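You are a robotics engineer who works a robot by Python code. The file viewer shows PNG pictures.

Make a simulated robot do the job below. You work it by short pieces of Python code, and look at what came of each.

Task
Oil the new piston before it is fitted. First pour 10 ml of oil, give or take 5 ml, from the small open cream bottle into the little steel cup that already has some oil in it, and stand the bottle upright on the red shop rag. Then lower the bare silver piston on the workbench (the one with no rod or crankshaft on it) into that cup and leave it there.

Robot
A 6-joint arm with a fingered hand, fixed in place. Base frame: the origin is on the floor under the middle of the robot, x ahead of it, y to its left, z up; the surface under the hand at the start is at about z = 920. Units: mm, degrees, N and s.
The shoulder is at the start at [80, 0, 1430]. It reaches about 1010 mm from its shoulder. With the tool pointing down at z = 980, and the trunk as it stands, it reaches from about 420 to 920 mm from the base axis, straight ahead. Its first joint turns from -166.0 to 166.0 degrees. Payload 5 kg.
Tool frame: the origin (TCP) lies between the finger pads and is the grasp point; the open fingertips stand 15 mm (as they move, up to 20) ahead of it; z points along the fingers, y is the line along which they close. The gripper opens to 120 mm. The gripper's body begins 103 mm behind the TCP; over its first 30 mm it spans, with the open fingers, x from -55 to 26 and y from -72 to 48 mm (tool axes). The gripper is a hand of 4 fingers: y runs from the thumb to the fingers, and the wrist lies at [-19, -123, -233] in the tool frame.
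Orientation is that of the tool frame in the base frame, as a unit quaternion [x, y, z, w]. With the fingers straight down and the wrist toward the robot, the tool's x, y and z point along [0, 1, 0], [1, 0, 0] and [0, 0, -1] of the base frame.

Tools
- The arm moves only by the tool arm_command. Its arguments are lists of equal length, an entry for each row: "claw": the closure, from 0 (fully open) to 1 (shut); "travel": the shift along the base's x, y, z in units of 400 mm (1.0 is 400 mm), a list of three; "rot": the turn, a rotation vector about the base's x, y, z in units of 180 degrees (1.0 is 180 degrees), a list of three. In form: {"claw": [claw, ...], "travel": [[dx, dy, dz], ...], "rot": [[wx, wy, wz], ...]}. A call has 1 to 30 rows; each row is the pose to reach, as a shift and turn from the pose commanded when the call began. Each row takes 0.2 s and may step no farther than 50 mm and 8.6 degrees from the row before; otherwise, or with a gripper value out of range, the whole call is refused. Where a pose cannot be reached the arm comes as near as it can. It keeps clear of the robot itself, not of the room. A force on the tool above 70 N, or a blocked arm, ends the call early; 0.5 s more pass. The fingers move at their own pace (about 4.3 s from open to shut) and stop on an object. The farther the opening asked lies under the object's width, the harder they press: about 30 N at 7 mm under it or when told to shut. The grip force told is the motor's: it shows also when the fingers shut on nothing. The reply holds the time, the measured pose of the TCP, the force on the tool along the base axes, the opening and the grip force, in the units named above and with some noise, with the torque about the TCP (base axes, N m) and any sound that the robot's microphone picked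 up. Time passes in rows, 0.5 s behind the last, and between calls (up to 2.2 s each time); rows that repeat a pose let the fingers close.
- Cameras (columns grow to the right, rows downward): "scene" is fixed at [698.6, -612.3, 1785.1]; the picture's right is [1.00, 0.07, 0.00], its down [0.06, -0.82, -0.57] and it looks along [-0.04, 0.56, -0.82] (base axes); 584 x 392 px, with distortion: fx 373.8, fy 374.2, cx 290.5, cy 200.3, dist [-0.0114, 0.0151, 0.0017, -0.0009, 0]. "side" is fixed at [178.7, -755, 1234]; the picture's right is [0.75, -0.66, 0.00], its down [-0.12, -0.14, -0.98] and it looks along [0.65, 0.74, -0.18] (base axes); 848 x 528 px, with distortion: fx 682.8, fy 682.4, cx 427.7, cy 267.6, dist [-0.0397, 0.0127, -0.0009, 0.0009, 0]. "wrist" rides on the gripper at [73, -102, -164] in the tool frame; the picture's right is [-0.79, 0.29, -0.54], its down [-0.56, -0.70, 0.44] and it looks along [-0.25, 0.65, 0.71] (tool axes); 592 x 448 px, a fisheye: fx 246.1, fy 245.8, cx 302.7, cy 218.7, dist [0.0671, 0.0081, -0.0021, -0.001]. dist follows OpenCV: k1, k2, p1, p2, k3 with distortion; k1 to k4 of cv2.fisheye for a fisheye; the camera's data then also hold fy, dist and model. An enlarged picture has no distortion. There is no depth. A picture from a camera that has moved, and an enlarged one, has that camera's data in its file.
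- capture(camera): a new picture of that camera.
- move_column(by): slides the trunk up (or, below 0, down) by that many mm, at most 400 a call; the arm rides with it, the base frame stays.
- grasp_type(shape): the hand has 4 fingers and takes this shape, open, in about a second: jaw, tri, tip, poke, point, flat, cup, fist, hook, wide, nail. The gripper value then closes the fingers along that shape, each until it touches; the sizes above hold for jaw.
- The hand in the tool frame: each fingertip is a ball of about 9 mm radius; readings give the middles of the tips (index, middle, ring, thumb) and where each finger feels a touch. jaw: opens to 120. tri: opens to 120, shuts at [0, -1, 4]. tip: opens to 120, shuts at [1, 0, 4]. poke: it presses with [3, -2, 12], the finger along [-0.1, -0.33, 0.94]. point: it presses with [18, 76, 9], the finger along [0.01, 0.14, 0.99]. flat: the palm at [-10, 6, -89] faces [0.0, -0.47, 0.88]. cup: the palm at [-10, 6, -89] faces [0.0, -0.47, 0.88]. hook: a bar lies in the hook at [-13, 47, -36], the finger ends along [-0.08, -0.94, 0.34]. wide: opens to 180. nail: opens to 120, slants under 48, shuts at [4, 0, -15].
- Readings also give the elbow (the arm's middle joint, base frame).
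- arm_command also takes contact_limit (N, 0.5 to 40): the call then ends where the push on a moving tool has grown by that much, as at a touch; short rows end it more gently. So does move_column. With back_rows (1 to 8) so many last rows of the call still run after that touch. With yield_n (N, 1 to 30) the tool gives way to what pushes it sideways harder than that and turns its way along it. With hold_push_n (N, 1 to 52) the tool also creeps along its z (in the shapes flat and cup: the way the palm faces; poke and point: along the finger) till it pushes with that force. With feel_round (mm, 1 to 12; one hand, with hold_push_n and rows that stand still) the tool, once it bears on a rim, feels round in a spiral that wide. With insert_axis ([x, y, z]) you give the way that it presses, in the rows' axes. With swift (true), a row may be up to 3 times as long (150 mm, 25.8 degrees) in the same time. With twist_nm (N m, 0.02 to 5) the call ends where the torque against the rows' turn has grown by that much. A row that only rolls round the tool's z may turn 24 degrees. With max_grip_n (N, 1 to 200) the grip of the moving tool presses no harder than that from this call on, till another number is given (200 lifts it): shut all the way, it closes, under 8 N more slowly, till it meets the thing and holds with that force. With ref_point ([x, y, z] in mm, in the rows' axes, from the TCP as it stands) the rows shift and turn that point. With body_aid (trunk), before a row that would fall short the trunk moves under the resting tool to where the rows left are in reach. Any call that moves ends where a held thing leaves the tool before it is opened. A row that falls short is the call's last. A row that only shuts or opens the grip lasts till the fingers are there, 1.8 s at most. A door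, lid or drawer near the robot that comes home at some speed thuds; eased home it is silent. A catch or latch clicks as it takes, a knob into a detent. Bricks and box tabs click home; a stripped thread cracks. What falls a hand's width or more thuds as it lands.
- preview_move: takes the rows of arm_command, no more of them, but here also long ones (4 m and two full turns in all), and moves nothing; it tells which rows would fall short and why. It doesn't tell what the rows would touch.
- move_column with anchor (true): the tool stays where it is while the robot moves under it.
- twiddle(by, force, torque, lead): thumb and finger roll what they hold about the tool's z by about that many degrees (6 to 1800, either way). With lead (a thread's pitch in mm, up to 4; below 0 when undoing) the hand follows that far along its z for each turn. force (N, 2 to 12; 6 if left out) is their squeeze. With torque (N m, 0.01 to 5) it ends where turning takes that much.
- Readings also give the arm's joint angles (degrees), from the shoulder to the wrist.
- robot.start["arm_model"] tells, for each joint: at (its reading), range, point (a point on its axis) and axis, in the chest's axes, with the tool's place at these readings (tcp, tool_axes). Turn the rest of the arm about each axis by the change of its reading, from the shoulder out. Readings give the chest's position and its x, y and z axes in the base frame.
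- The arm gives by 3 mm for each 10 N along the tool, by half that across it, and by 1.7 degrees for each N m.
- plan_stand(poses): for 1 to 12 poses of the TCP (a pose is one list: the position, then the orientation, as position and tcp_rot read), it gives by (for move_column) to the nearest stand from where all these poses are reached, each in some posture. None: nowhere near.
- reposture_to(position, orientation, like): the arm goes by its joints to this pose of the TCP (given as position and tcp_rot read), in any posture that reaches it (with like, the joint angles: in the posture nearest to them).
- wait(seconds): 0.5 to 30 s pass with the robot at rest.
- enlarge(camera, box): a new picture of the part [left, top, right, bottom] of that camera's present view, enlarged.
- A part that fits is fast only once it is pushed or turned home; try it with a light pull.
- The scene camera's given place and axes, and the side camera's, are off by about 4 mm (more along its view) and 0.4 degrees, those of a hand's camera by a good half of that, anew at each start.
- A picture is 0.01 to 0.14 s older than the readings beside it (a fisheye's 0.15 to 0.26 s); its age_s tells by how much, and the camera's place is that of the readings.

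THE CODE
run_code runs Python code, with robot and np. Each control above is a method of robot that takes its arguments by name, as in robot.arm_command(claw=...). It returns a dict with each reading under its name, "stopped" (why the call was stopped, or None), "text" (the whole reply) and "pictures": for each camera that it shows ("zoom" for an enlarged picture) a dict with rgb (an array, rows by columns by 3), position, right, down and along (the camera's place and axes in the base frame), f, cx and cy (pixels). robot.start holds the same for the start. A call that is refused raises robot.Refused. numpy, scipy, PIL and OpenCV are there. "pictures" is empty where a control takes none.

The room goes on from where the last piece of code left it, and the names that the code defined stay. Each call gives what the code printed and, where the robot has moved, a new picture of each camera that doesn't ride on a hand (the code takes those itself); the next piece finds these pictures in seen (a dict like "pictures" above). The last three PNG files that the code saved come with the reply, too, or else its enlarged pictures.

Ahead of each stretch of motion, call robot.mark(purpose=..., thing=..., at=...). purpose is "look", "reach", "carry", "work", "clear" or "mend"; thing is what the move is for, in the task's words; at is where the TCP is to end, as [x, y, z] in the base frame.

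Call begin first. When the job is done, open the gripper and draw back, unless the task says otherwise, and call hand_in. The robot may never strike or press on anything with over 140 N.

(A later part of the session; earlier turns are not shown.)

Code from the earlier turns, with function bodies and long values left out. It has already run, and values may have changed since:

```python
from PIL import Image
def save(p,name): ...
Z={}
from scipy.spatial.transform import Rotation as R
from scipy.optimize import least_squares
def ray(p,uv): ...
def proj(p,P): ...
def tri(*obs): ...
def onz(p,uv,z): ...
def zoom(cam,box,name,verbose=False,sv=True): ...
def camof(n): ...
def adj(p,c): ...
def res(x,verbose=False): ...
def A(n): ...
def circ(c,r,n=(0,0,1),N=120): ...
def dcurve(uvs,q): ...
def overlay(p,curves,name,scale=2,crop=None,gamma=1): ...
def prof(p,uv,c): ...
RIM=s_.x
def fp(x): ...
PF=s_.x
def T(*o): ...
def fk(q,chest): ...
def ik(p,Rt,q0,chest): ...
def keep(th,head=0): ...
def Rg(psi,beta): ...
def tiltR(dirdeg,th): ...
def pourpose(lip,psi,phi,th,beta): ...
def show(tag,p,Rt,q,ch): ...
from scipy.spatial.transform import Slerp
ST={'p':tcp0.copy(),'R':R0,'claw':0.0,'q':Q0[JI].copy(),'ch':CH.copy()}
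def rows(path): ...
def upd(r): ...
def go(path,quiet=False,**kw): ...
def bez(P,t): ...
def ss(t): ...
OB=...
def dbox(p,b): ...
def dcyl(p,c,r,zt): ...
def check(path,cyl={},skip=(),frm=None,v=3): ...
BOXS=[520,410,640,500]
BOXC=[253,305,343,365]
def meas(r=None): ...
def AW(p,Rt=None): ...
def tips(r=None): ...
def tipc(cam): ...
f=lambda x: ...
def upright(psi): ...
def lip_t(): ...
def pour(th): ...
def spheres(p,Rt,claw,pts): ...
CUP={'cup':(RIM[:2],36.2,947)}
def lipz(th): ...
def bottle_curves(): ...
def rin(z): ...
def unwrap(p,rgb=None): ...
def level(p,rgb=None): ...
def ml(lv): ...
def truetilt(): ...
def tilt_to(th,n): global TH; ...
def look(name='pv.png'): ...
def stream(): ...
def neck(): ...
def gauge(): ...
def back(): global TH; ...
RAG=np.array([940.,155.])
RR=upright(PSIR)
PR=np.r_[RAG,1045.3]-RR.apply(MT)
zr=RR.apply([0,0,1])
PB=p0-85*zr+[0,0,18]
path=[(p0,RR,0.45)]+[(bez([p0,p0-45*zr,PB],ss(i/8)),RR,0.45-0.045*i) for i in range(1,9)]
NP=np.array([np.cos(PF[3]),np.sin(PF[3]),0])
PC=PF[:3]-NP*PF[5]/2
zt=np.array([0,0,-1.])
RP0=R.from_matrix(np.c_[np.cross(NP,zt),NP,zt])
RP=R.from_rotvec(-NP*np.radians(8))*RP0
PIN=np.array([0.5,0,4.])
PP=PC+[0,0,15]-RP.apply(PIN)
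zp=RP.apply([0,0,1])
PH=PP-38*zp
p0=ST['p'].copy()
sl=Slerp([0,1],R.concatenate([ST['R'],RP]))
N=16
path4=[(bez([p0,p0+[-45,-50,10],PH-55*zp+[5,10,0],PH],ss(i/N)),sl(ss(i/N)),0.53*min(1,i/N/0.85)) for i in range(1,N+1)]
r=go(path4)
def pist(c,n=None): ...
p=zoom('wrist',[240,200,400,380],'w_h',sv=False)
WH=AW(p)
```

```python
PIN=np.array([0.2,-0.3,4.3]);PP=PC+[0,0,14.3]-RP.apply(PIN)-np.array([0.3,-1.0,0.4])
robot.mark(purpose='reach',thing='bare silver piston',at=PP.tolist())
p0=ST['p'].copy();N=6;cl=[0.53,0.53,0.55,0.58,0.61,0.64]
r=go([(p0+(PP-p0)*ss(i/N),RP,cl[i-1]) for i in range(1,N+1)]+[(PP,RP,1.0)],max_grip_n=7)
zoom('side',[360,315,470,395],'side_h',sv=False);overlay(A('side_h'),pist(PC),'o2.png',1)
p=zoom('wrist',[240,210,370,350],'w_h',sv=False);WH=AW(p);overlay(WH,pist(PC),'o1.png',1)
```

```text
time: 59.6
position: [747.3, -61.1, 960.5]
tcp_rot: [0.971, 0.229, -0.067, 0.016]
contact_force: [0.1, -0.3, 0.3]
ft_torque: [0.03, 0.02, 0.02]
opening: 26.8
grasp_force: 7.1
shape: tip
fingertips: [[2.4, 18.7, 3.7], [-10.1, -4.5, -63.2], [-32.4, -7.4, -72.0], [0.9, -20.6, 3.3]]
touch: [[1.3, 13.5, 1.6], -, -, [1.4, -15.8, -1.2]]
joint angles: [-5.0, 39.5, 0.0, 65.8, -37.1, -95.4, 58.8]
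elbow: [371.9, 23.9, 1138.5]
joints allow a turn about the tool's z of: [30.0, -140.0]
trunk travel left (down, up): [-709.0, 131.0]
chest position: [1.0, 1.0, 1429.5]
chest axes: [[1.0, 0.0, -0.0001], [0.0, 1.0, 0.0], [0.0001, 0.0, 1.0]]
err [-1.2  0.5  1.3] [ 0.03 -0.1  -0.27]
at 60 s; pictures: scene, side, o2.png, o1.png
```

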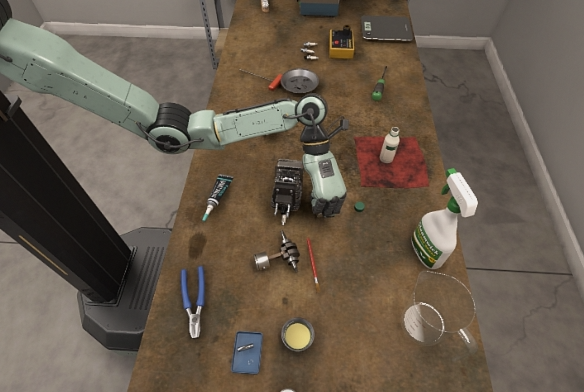

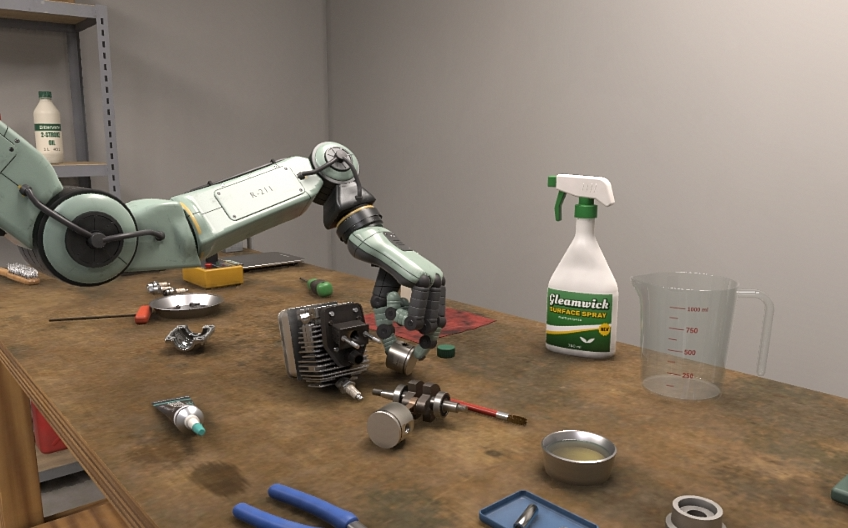

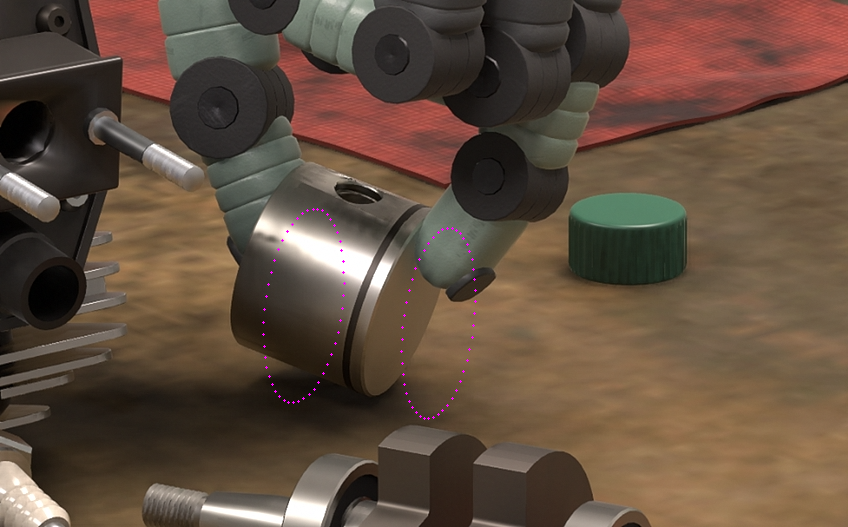

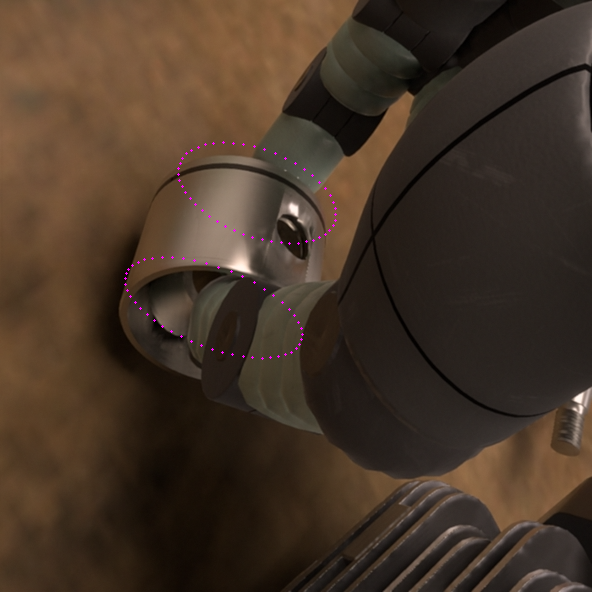

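```python
def fitp(obsC,obsS,c0,yaw0,pit0):
    def f(x):
        n=np.array([np.cos(x[3])*np.cos(x[4]),np.sin(x[3])*np.cos(x[4]),np.sin(x[4])]);c=x[:3]
        g=lambda cam,cc,rr,u:dcurve(proj(cam,circ(cc,rr,n)),u)/cam['f']*np.linalg.norm(cc-cam['position'])
        return [g(k,c+n*PF[5]/2,PF[4]-0.8,u) for k,u in obsC]+[g(k,c-n*PF[5]/2,PF[4],u) for k,u in obsS]
    s=least_squares(f,[*c0,np.radians(yaw0),np.radians(pit0)]);x=s.x
    print(x[:3],np.degrees(x[3:]),np.round(s.fun,1))
    return x[:3],np.array([np.cos(x[3])*np.cos(x[4]),np.sin(x[3])*np.cos(x[4]),np.sin(x[4])])
SH=A('side_h')
c1,n1=fitp([(SH,u) for u in [(375,396),(362,360),(375,300),(405,245),(410,360),(435,305)]]+[(WH,u) for u in [(225,156),(270,166)]],
           [(SH,u) for u in [(231,315),(245,250),(275,190),(303,163)]]+[(WH,u) for u in [(120,305),(135,278),(190,266),(150,360),(195,378)]],PC,-63,-18)
pm,Rm=meas();CT=Rm.inv().apply(c1-pm);NT=Rm.inv().apply(n1);print(CT,NT)
CUPC=np.array([697.0,-386.0])
robot.mark(purpose='carry',thing='bare silver piston into the little steel cup',at=[697,-386,962])
p0=ST['p'].copy()
r=go([(p0+np.array([2,-3,22])*ss(i/5),RP,1.0) for i in range(1,6)])
def held(): pm,Rm=meas();return pist(pm+Rm.apply(CT),Rm.apply(NT))
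zoom('side',[360,305,470,385],'side_h',sv=False);overlay(A('side_h'),held(),'o2.png',1)
p=zoom('wrist',[240,210,370,350],'w_h',sv=False);WH=AW(p);overlay(WH,held(),'o1.png',1)
```

```text
[746.964 -54.152 946.406] [-63.648 -13.014] [ 0.3  0.3  0.4 -0.3 -0.2 -0.1  0.   0.5 -0.3 -0.3 -0.2  0.5  0.2 -0.4  0.4  0.   0.7]
[ 4.715 -6.371 13.572] [0.028 0.974 0.224]
time: 60.9
position: [749.3, -65.4, 982.3]
tcp_rot: [0.971, 0.229, -0.067, 0.016]
contact_force: [-0.1, -0.3, -0.6]
ft_torque: [0.01, 0.01, 0.02]
opening: 22.4
grasp_force: 7.2
shape: tip
fingertips: [[0.4, 18.7, 5.2], [-11.2, -3.3, -69.7], [-33.7, -5.3, -77.8], [0.3, -21.5, 2.8]]
touch: [[1.2, 13.0, 3.2], -, -, [-0.6, -13.5, -0.3]]
joint angles: [-4.6, 40.5, 0.0, 67.8, -37.2, -97.5, 56.8]
elbow: [372.8, 21.0, 1147.1]
joints allow a turn about the tool's z of: [40.0, -140.0]
trunk travel left (down, up): [-709.0, 131.0]
chest position: [1.0, 1.0, 1429.5]
chest axes: [[1.0, 0.0, -0.0001], [0.0, 1.0, 0.0], [0.0001, 0.0, 1.0]]
err [-1.2 -0.8  1.1] [ 0.03 -0.1  -0.27]
at 61 s; pictures: scene, side, o2.png, o1.png
```

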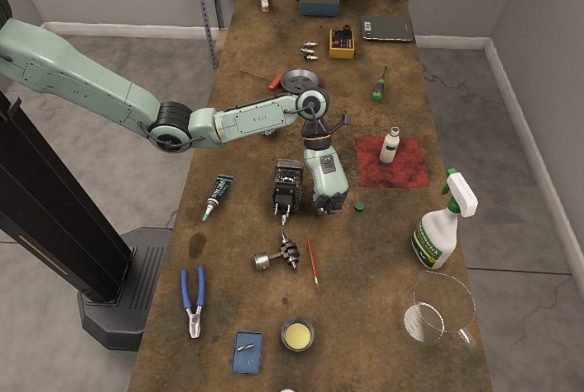

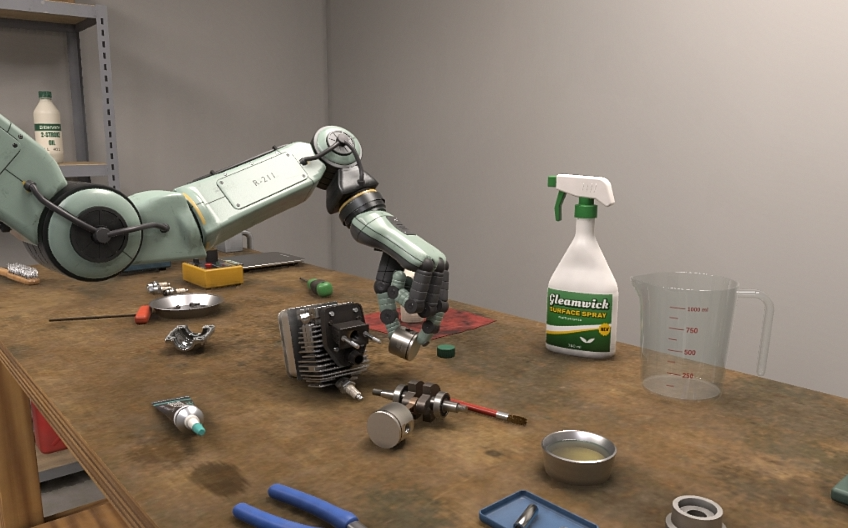

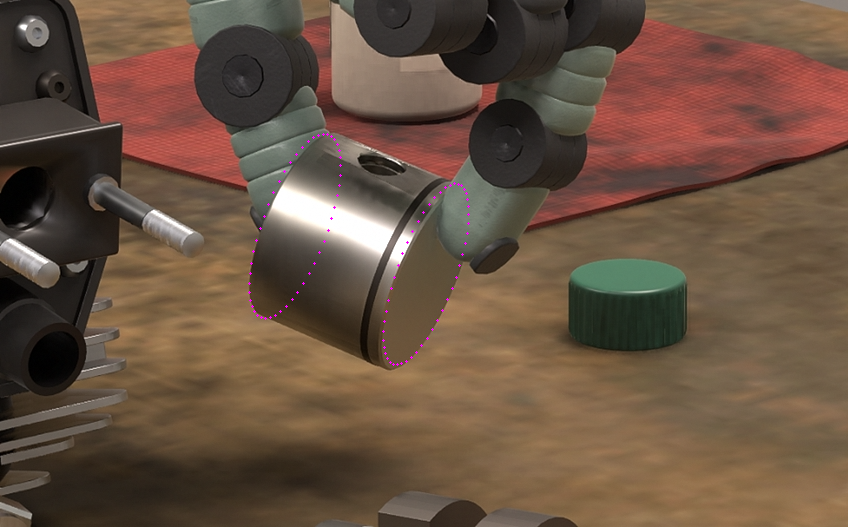

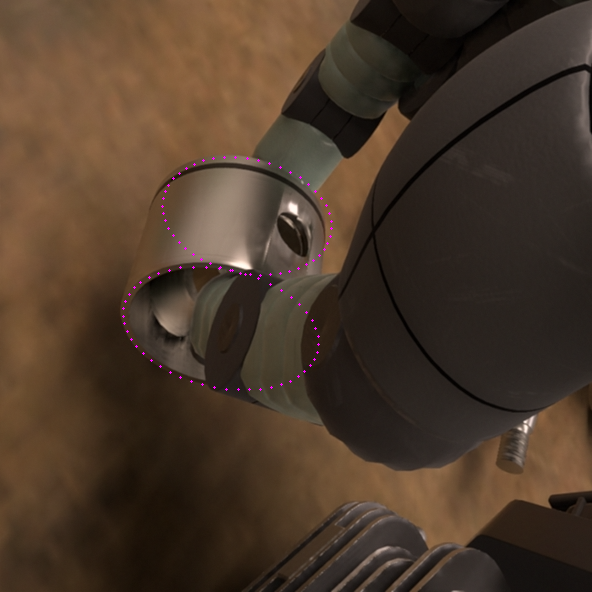

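```python
XP=RP0.apply([1,0,0])
RC=R.from_rotvec(XP*np.radians(5))*RP
if abs(RC.apply(NT)[2])>abs(RP.apply(NT)[2]): RC=R.from_rotvec(-XP*np.radians(5))*RP
nC=RC.apply(NT);print('piston tilt',np.degrees(np.arcsin(nC[2])))
low=PF[5]/2*abs(nC[2])+PF[4]*np.sqrt(1-nC[2]**2)
PCUP=np.r_[CUPC+2.9*NP[:2],922.3+low]-RC.apply(CT);print(PCUP)
p0=ST['p'].copy();pe=PCUP+[0,0,33];N=18;sl=Slerp([0,1],R.concatenate([RP,RC]))
path5=[(bez([p0,p0+[5,-35,65],pe+[12,55,45],pe],ss(i/N)),sl(ss(i/N)),1.0) for i in range(1,N+1)]
check(path5+[(PCUP,RC,1.0)],CUP,skip=('piston',),v=3)
print('piston to crank',min(dbox(p+r_.apply(CT),OB['crank'])-26 for p,r_,_ in path5))
robot.mark(purpose='carry',thing='bare silver piston into the little steel cup',at=PCUP.tolist())
r=go(path5)
zoom('side',[510,380,650,490],'side_c',sv=False);overlay(A('side_c'),held()+[circ(RIM[:3],RIM[3])],'o2.png',1)
p=zoom('wrist',[220,210,370,380],'w_c',sv=False);WC=AW(p);overlay(WC,held()+[circ([*CUPC,945.5],RIM[3])],'o1.png',2)
zoom('scene',[253,295,343,360],'scene_c',sv=False);overlay(A('scene_c'),held()+[circ(RIM[:3],RIM[3])],'o3.png',2)
```

```text
piston tilt -8.0353853748564
[ 698.135 -394.41   959.174]
2 [751. -76. 994.] [ -4.  41.  69. -37. -98.  55.] 0.0
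5 [ 746. -126. 1017.] [  1.  40.  74. -37. -98.  49.] 0.0
8 [ 731. -222. 1028.] [  9.  39.  77. -36. -95.  41.] 0.0
11 [ 713. -321. 1019.] [ 18.  39.  75. -33. -88.  36.] 0.0
14 [ 701. -379. 1002.] [ 23.  40.  71. -31. -81.  34.] 0.0
17 [ 698. -394.  992.] [ 25.  39.  69. -31. -79.  34.] 0.0
18 [ 698. -394.  959.] [ 25.  39.  66. -31. -75.  36.] 0.0
max step 36.0 0.4 joint 4.1
{'engine': (28, 'thumb2', 5), 'studs': (59, 'rk', 0), 'crank': (44, 'mid', 3), 'table': (21, 'index', 18), 'ring': (32, 'mdip', 18), 'cup': (-4, 'index', 18)}
piston to crank 29.101507946959472
time: 64.9
position: [697.0, -394.8, 992.3]
tcp_rot: [0.971, 0.227, -0.056, 0.057]
contact_force: [-0.4, -0.2, -1.0]
ft_torque: [-0.01, 0.0, 0.01]
opening: 22.1
grasp_force: 7.1
shape: tip
fingertips: [[0.4, 18.7, 5.2], [-11.2, -3.3, -69.7], [-33.7, -5.3, -77.8], [1.1, -21.6, 2.7]]
touch: [[0.0, 13.0, 3.2], -, -, [0.7, -13.8, -0.3]]
joint angles: [24.9, 39.3, 0.0, 69.9, -30.7, -79.0, 33.8]
elbow: [341.0, -120.9, 1140.7]
joints allow a turn about the tool's z of: [50.0, -100.0]
trunk travel left (down, up): [-709.0, 131.0]
chest position: [1.2, 1.0, 1429.5]
chest axes: [[1.0, 0.0, -0.0002], [0.0, 1.0, 0.0], [0.0002, 0.0, 1.0]]
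err [-1.1 -0.4  0.1] [ 0.21 -0.16 -0.14]
at 65 s; pictures: scene, side, o2.png, o1.png, o3.png
```

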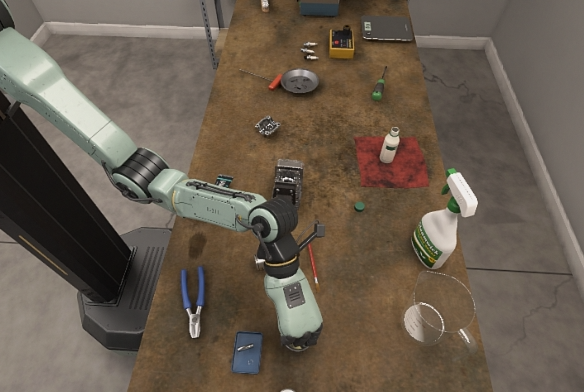

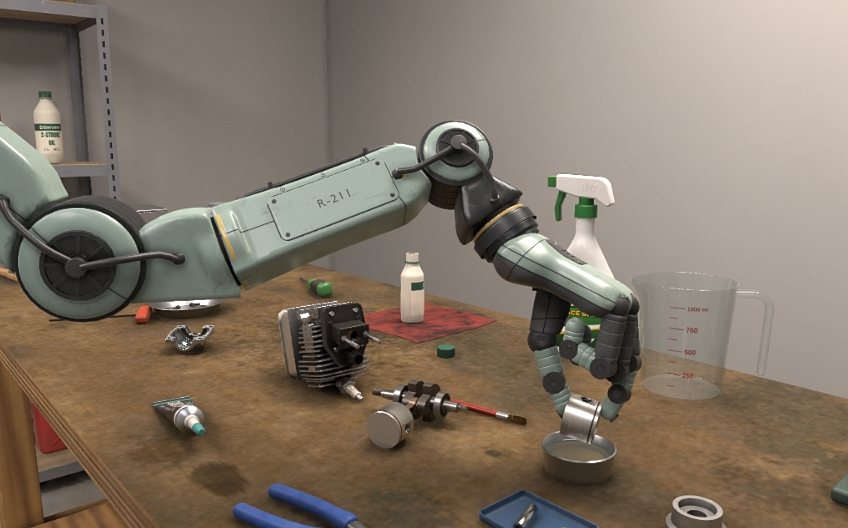

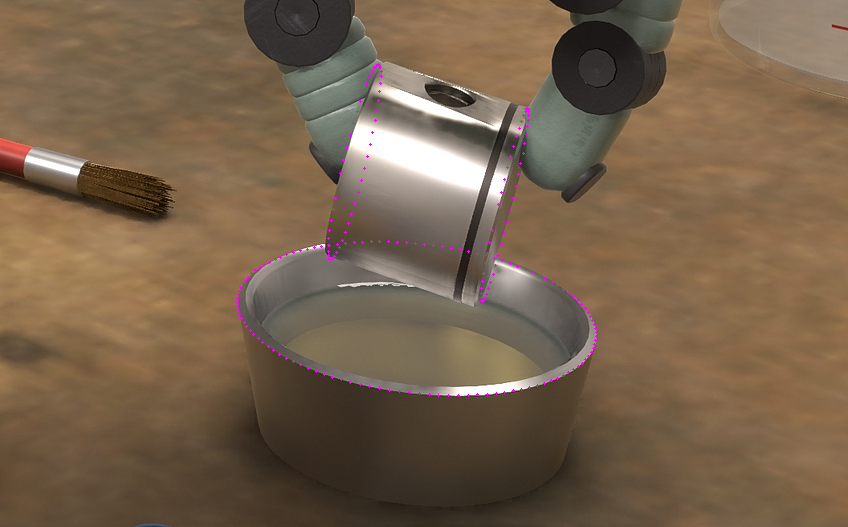

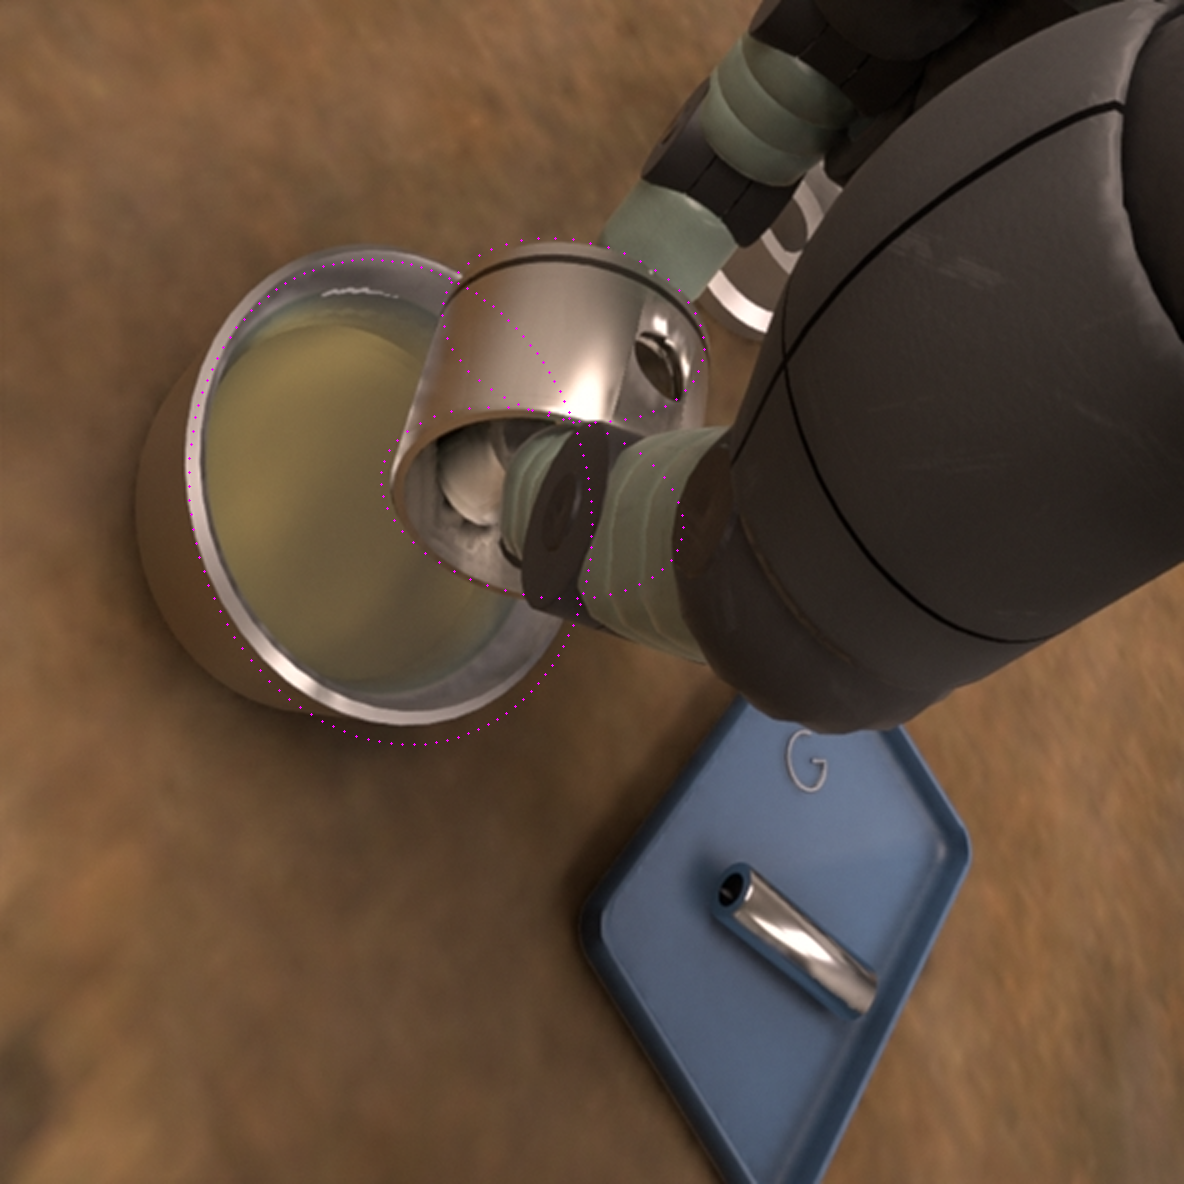

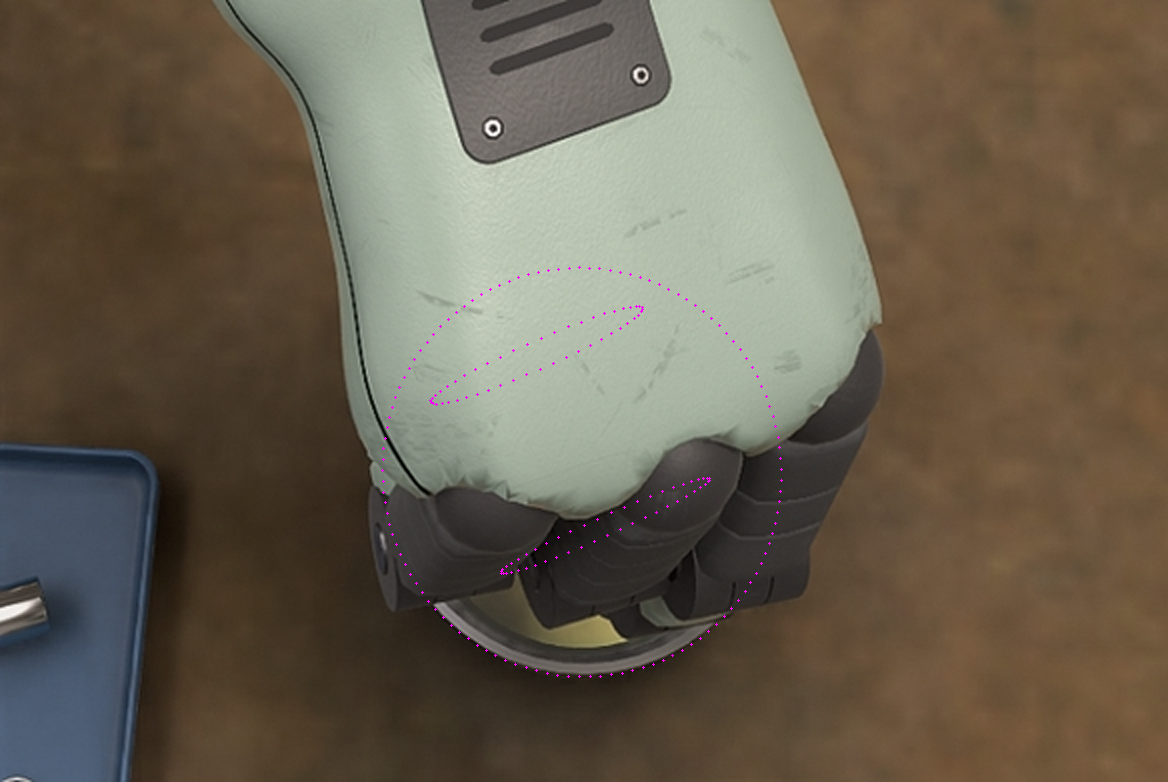

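```python
SC=A('side_c')
obs=[(WC,(u/2,v/2)) for u,v in [(184,450),(200,360),(260,281),(360,244),(440,262),(215,595),(290,685),(410,725),(500,697),(555,632)]]+[(A('side_cup'),u) for u in [(198,192),(635,236),(370,118),(465,309),(250,135),(560,160),(300,287),(580,290)]]
f=lambda x:[dcurve(proj(c,circ(x[:3],x[3])),u)/c['f']*np.linalg.norm(x[:3]-c['position']) for c,u in obs]
s_=least_squares(f,[*CUPC,946,36.1]);print('rim',s_.x,np.round(s_.fun,1));RIM2=s_.x
pm,Rm=meas()
c2,n2=fitp([(SC,u) for u in [(528,110),(516,200),(484,301)]]+[(WC,(u/2,v/2)) for u,v in [(560,242),(630,255),(490,256)]],
           [(SC,u) for u in [(378,64),(350,140),(327,245)]]+[(WC,(u/2,v/2)) for u,v in [(390,485),(420,430),(500,408),(420,547),(500,592)]],pm+Rm.apply(CT),-63,-8)
print('model',pm+Rm.apply(CT))
off=np.r_[RIM2[:2]+2.4*NP[:2]-c2[:2],0];print('offset',off)
low=PF[5]/2*abs(n2[2])+PF[4]*np.sqrt(1-n2[2]**2);drop=c2[2]-low-(RIM2[2]-24.3);print('drop',drop)
for t in tips()[[0,3]]+off-[0,0,drop]:
    rr_=np.linalg.norm(t[:2]-RIM2[:2]);print(t,rr_,'gap to rim',np.hypot(34-rr_,t[2]-RIM2[2])-9)
o,d=ray(SC,(569,201));t=tips()[0];P=o+d*((t-o)@XP)/(d@XP);P=P+off-[0,0,drop];print('nail',P,np.linalg.norm(P[:2]-RIM2[:2]))
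o,d=ray(SC,(335,182));t=tips()[3];P=o+d*((t-o)@XP)/(d@XP);P=P+off-[0,0,drop];print('thumb nail',P,np.linalg.norm(P[:2]-RIM2[:2]))
```

```text
rim [ 699.602 -385.482  947.155   35.99 ] [-0.3  0.2 -0.1 -0.  -0.1 -0.1 -0.2 -0.4 -0.1 -0.3  0.2  0.   0.5  0.2  0.9 -0.2  1.1 -0. ]
[ 696.221 -389.774  977.929] [-63.837  -8.363] [ 0.2  0.5  0.2  0.1 -0.2 -0.2  0.2 -0.3  0.2  0.1  0.1  0.1 -0.4 -0.4]
model [ 697.228 -388.926  977.724]
offset [4.464 2.15  0.   ]
drop 32.72746485572611
[ 709.746 -409.837  955.978] 26.382734425683434 gap to rim 2.6564995948507146
[ 692.568 -373.304  954.919] 14.063389524125489 gap to rim 12.394859164580339
nail [ 711.474 -413.256  946.779] 30.20530178470717
thumb nail [ 691.424 -371.04   942.873] 16.596794514091215
at 65 s; pictures: none, as the robot has not moved
```

```python
off2=off*0.9-0.9*NP;p0=ST['p'].copy()
robot.mark(purpose='carry',thing='bare silver piston into the little steel cup',at=(p0+off2-[0,0,drop]).tolist())
ds=[2,6,10,14,18,21.5,24.5,27,29,30.5,31.7,32.7,33.7,34.7,35.7]
r=go([(p0+off2*ss(d/12)-[0,0,d],RC,1.0) for d in ds],contact_limit=2.0)
PXY=p0+off2
zoom('side',[510,390,650,500],'side_c')
p=zoom('wrist',[220,190,380,370],'w_c')
```

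```text
STOPPED stopped in row 12: the force on the tool changed by as much as was asked; the commanded pose now lies on the row's line, as far along as the tool got
time: 67.9
position: [701.4, -392.4, 960.0]
tcp_rot: [0.971, 0.227, -0.056, 0.058]
contact_force: [0.0, -0.4, 0.4]
ft_torque: [-0.04, -0.02, 0.02]
opening: 21.3
grasp_force: 7.0
shape: tip
fingertips: [[0.4, 18.7, 5.2], [-11.2, -3.3, -69.7], [-33.7, -5.3, -77.8], [1.1, -21.6, 2.7]]
touch: [[1.4, 13.4, 3.0], -, -, [0.8, -13.9, -0.5]]
joint angles: [24.4, 38.9, 0.0, 65.4, -31.5, -75.1, 36.7]
elbow: [338.9, -118.4, 1137.8]
joints allow a turn about the tool's z of: [40.0, -100.0]
trunk travel left (down, up): [-709.0, 131.0]
chest position: [0.8, 1.0, 1429.5]
chest axes: [[1.0, 0.0, 0.0001], [0.0, 1.0, 0.0], [-0.0001, 0.0, 1.0]]
stopped in row 12: the force on the tool changed by as much as was asked; the commanded pose now lies on the row's line, as far along as the tool got
err [0. 0. 0.] [0. 0. 0.]
at 68 s; pictures: scene, side, side_c.png, w_c.png
```

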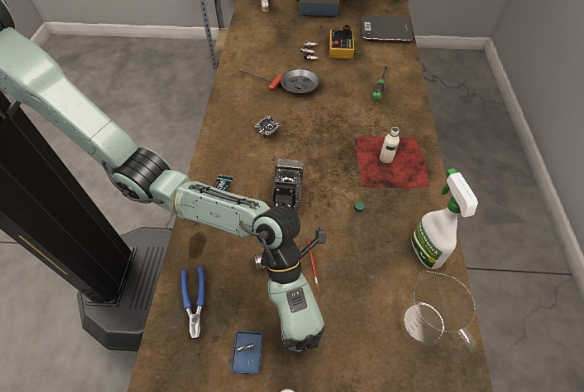

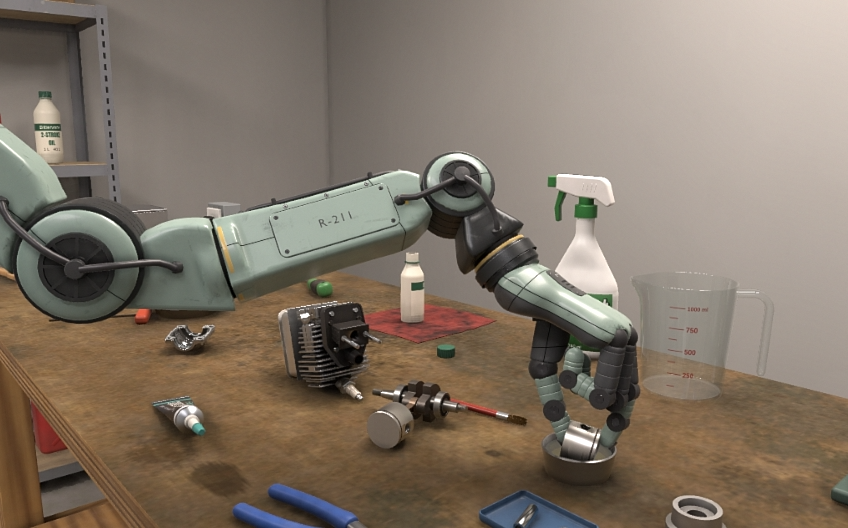

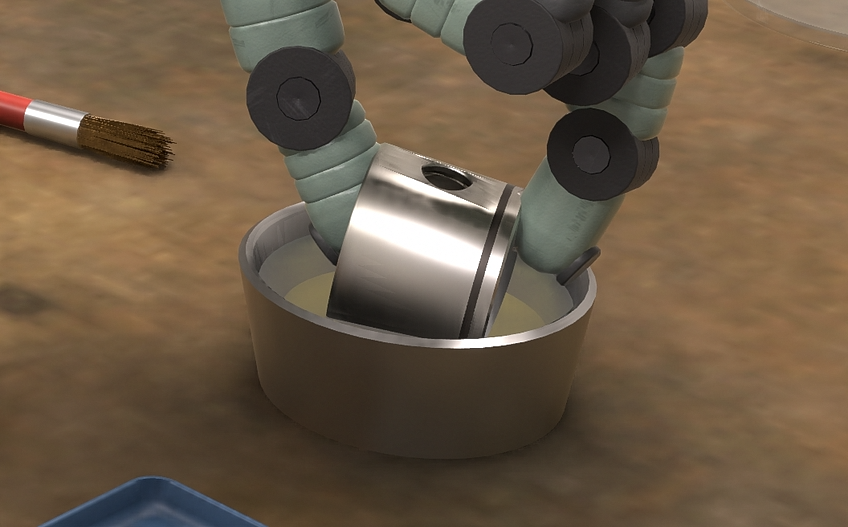

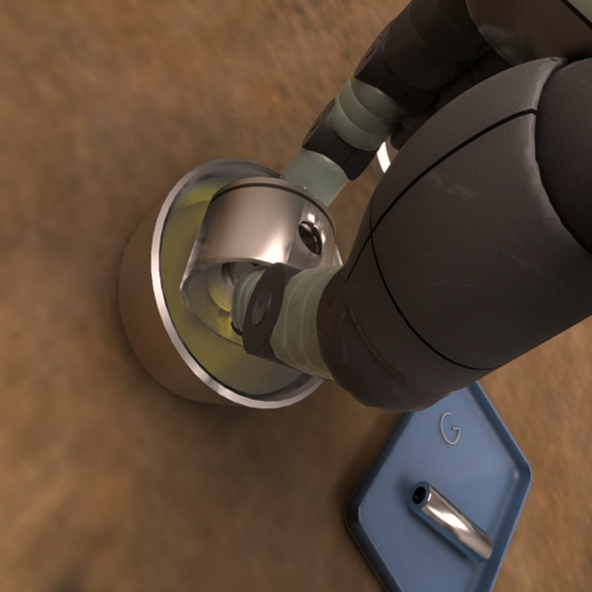

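```python
ST['p']=np.array([PXY[0],PXY[1],ST['p'][2]]);ST['R']=RC;p0=ST['p'].copy()
ops=[22,25.6,29.2,32.8,36.4,40];sh=[1.3,3,4.6,6.1,7.3,7.8];upz=[0.2,0.7,1.6,2.8,4.3,5.8]
path=[(p0-NP*s+[0,0,u],RC,1-o/120) for o,s,u in zip(ops,sh,upz)]
robot.mark(purpose='clear',thing='bare silver piston',at=path[-1][0].tolist())
r=go(path)
zoom('side',[510,390,650,500],'side_c')
p=zoom('wrist',[220,190,380,370],'w_c')
```

```text
time: 69.5
position: [698.8, -386.5, 966.5]
tcp_rot: [0.971, 0.227, -0.056, 0.058]
contact_force: [-0.8, -0.4, 0.6]
ft_torque: [-0.02, 0.01, 0.02]
opening: 37.8
grasp_force: 0.1
shape: tip
fingertips: [[1.3, 28.6, 4.9], [-12.0, -4.0, -61.2], [-33.3, -7.0, -68.1], [0.2, -30.6, 3.2]]
joint angles: [24.0, 38.1, 0.0, 67.7, -31.5, -76.6, 36.3]
elbow: [336.7, -113.7, 1131.0]
joints allow a turn about the tool's z of: [40.0, -100.0]
trunk travel left (down, up): [-709.0, 131.0]
chest position: [1.0, 0.8, 1429.5]
chest axes: [[1.0, 0.0, -0.0001], [0.0, 1.0, 0.0001], [0.0001, -0.0001, 1.0]]
err [ 0.6 -1.8  0.7] [ 0.1  -0.19 -0.13]
at 70 s; pictures: scene, side, side_c.png, w_c.png
```

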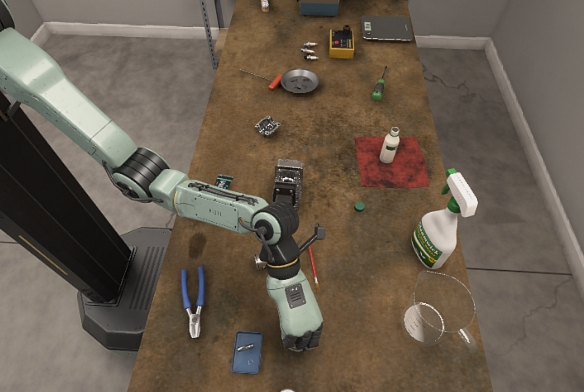

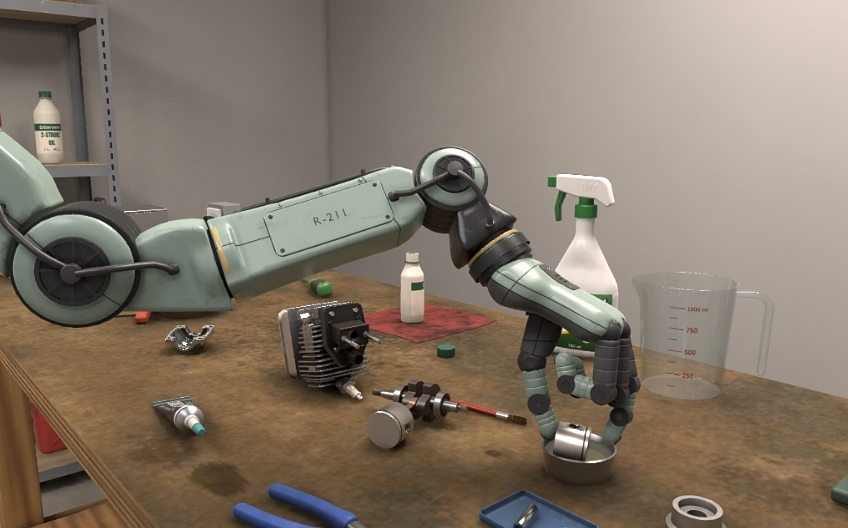

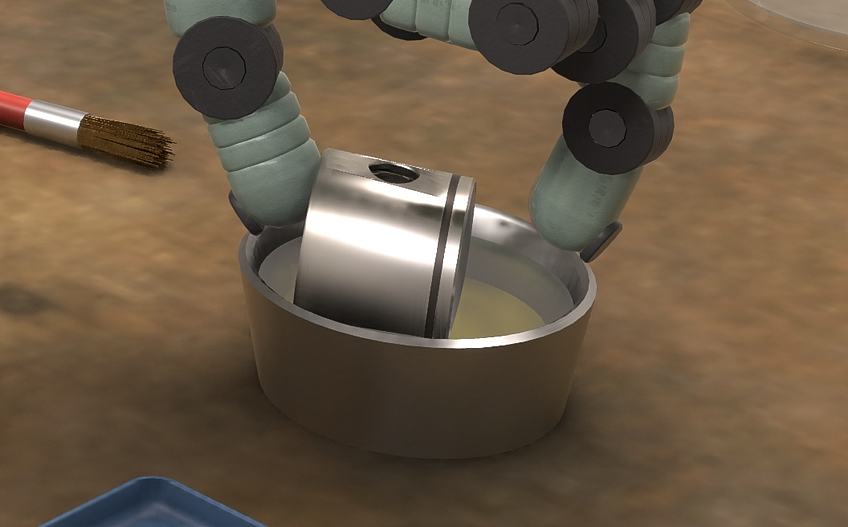

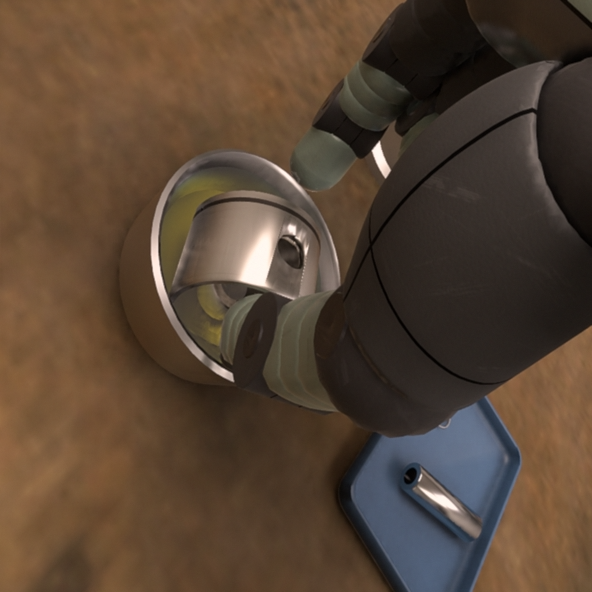

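```python
p0=ST['p'].copy();p1=p0-NP*3+[0,0,3.5];PE=p1+[-35,35,150]
path=[(p0-NP*1.2+[0,0,0.8],RC,1-46/120),(p0-NP*2.2+[0,0,1.8],RC,1-52/120),(p1,RC,1-58/120)]
N=11
path+=[(bez([p1,p1+[0,0,75],PE],ss((i+0.5)/(N+0.5))),RC,max(0,1-(58+5.7*i)/120)) for i in range(1,N+1)]
check(path,CUP,skip=('piston',),v=5)
robot.mark(purpose='clear',thing='bare silver piston',at=PE.tolist())
r=go(path)
zoom('side',BOXS,'side_f',sv=False);overlay(A('side_f'),[circ(RIM[:3],RIM[3])],'o1.png',1)
zoom('scene',BOXC,'scene_f',sv=False);overlay(A('scene_f'),[circ(RIM[:3],RIM[3])],'o2.png',2)
zoom('side',[320,225,500,345],'side_r')
```

```text
4 [ 696. -382.  987.] [ 24.  38.  71. -31. -80.  34.] 0.0
9 [ 679. -364. 1077.] [ 23.  40.  84. -31. -93.  27.] 0.0
13 [ 662. -347. 1119.] [  22.   40.   92.  -32. -100.   24.] 0.0
max step 20.6 0 joint 3.1
{'table': (28, 'thumb', 0), 'ring': (35, 'mid', 2), 'cup': (3, 'thumb', 0)}
time: 72.9
position: [662.5, -347.4, 1121.0]
tcp_rot: [0.971, 0.227, -0.056, 0.058]
contact_force: [0.3, -0.2, 0.6]
ft_torque: [0.01, 0.03, -0.01]
opening: 108.6
grasp_force: 0.1
shape: tip
fingertips: [[0.0, 63.7, 3.7], [-10.2, -3.2, -56.3], [-33.1, -7.8, -65.7], [0.3, -65.9, 3.2]]
joint angles: [22.0, 40.2, 0.0, 91.8, -32.1, -99.8, 24.1]
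elbow: [349.9, -110.3, 1141.1]
joints allow a turn about the tool's z of: [50.0, -140.0]
trunk travel left (down, up): [-709.0, 131.0]
chest position: [1.1, 0.8, 1429.5]
chest axes: [[1.0, 0.0, -0.0001], [0.0, 1.0, 0.0001], [0.0001, -0.0001, 1.0]]
err [ 0.6 -0.4  1.7] [ 0.1  -0.19 -0.13]
at 74 s; pictures: scene, side, o1.png, o2.png, side_r.png
```

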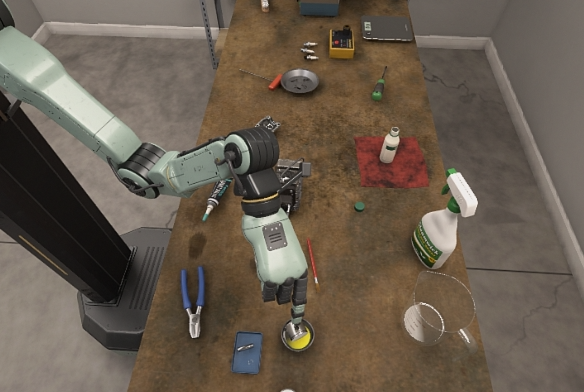

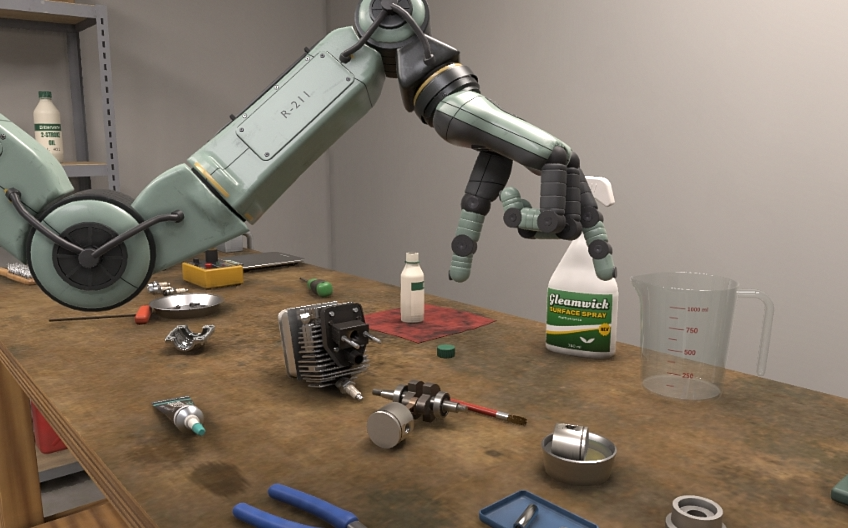

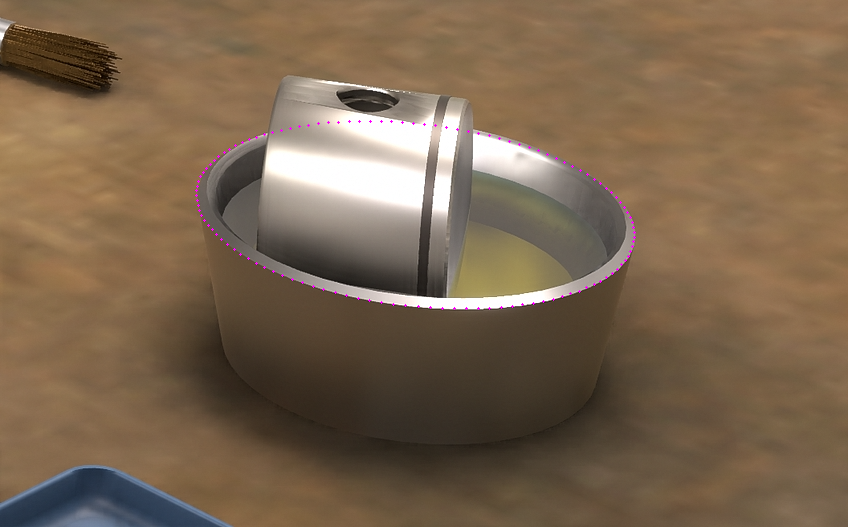

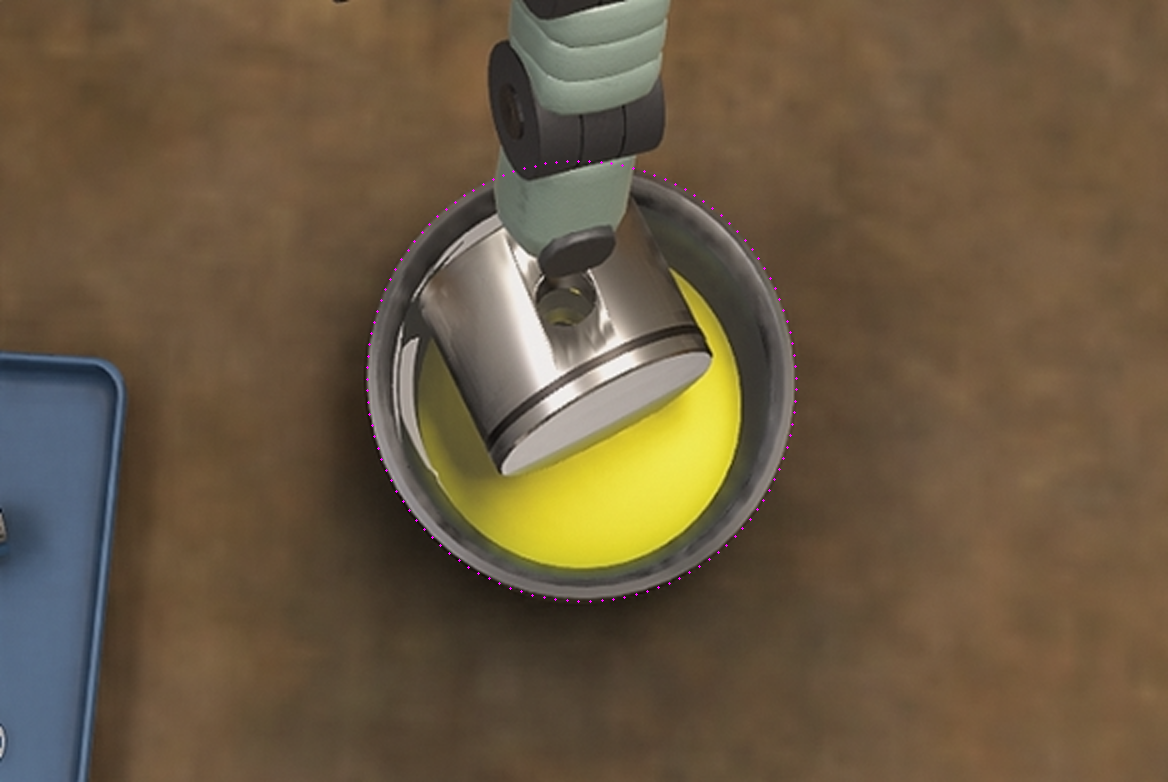

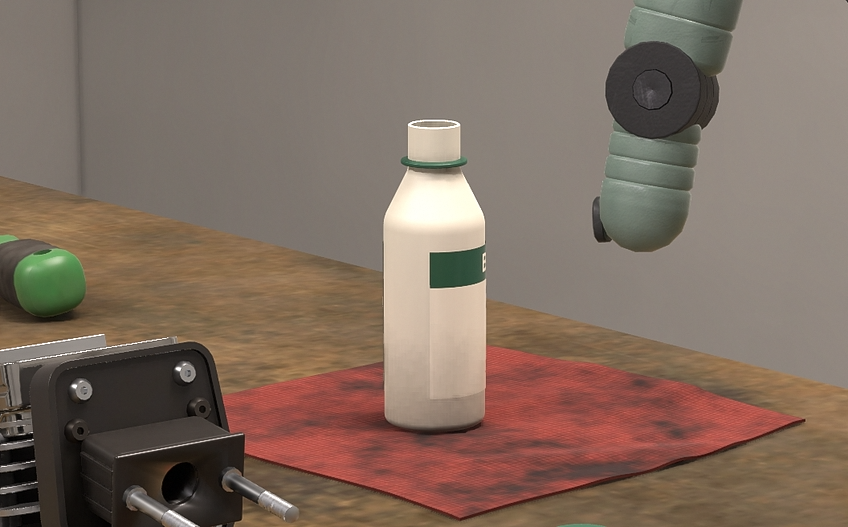

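```python
print('pin hole (962.0 when it lay on the bench)',T(('side_f',(368,100)),('scene_f',(283,149.5))))
a=np.asarray(Z['side_wide']['rgb']).astype(np.uint8)
b=np.asarray(zoom('side',[330,160,790,520],'side_wide2',sv=False)['rgb']).astype(np.uint8)
Image.fromarray(np.concatenate([a,b],0)).save('cmp.png')
```

```text
pin hole (962.0 when it lay on the bench) (array([ 696.193, -377.754,  965.177]), [0.2, 0.2])
at 76 s; pictures: cmp.png
```

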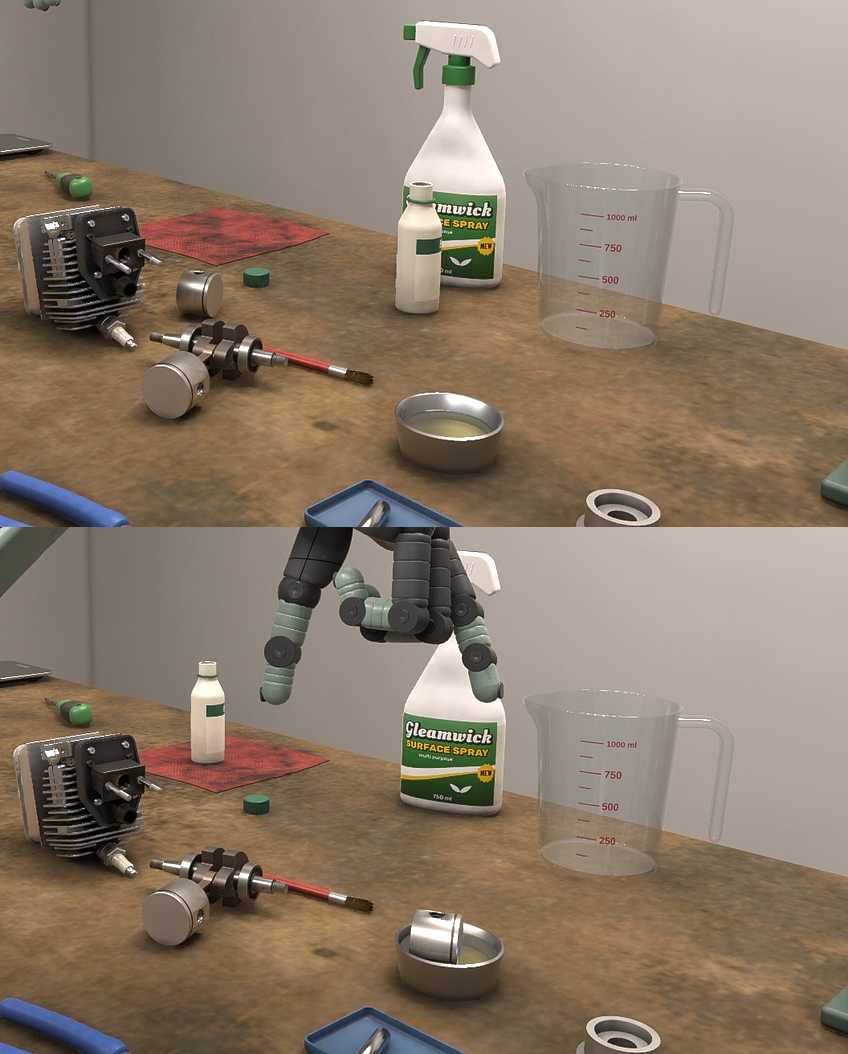

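Request:
hand_in()

```text
Handed in.
```

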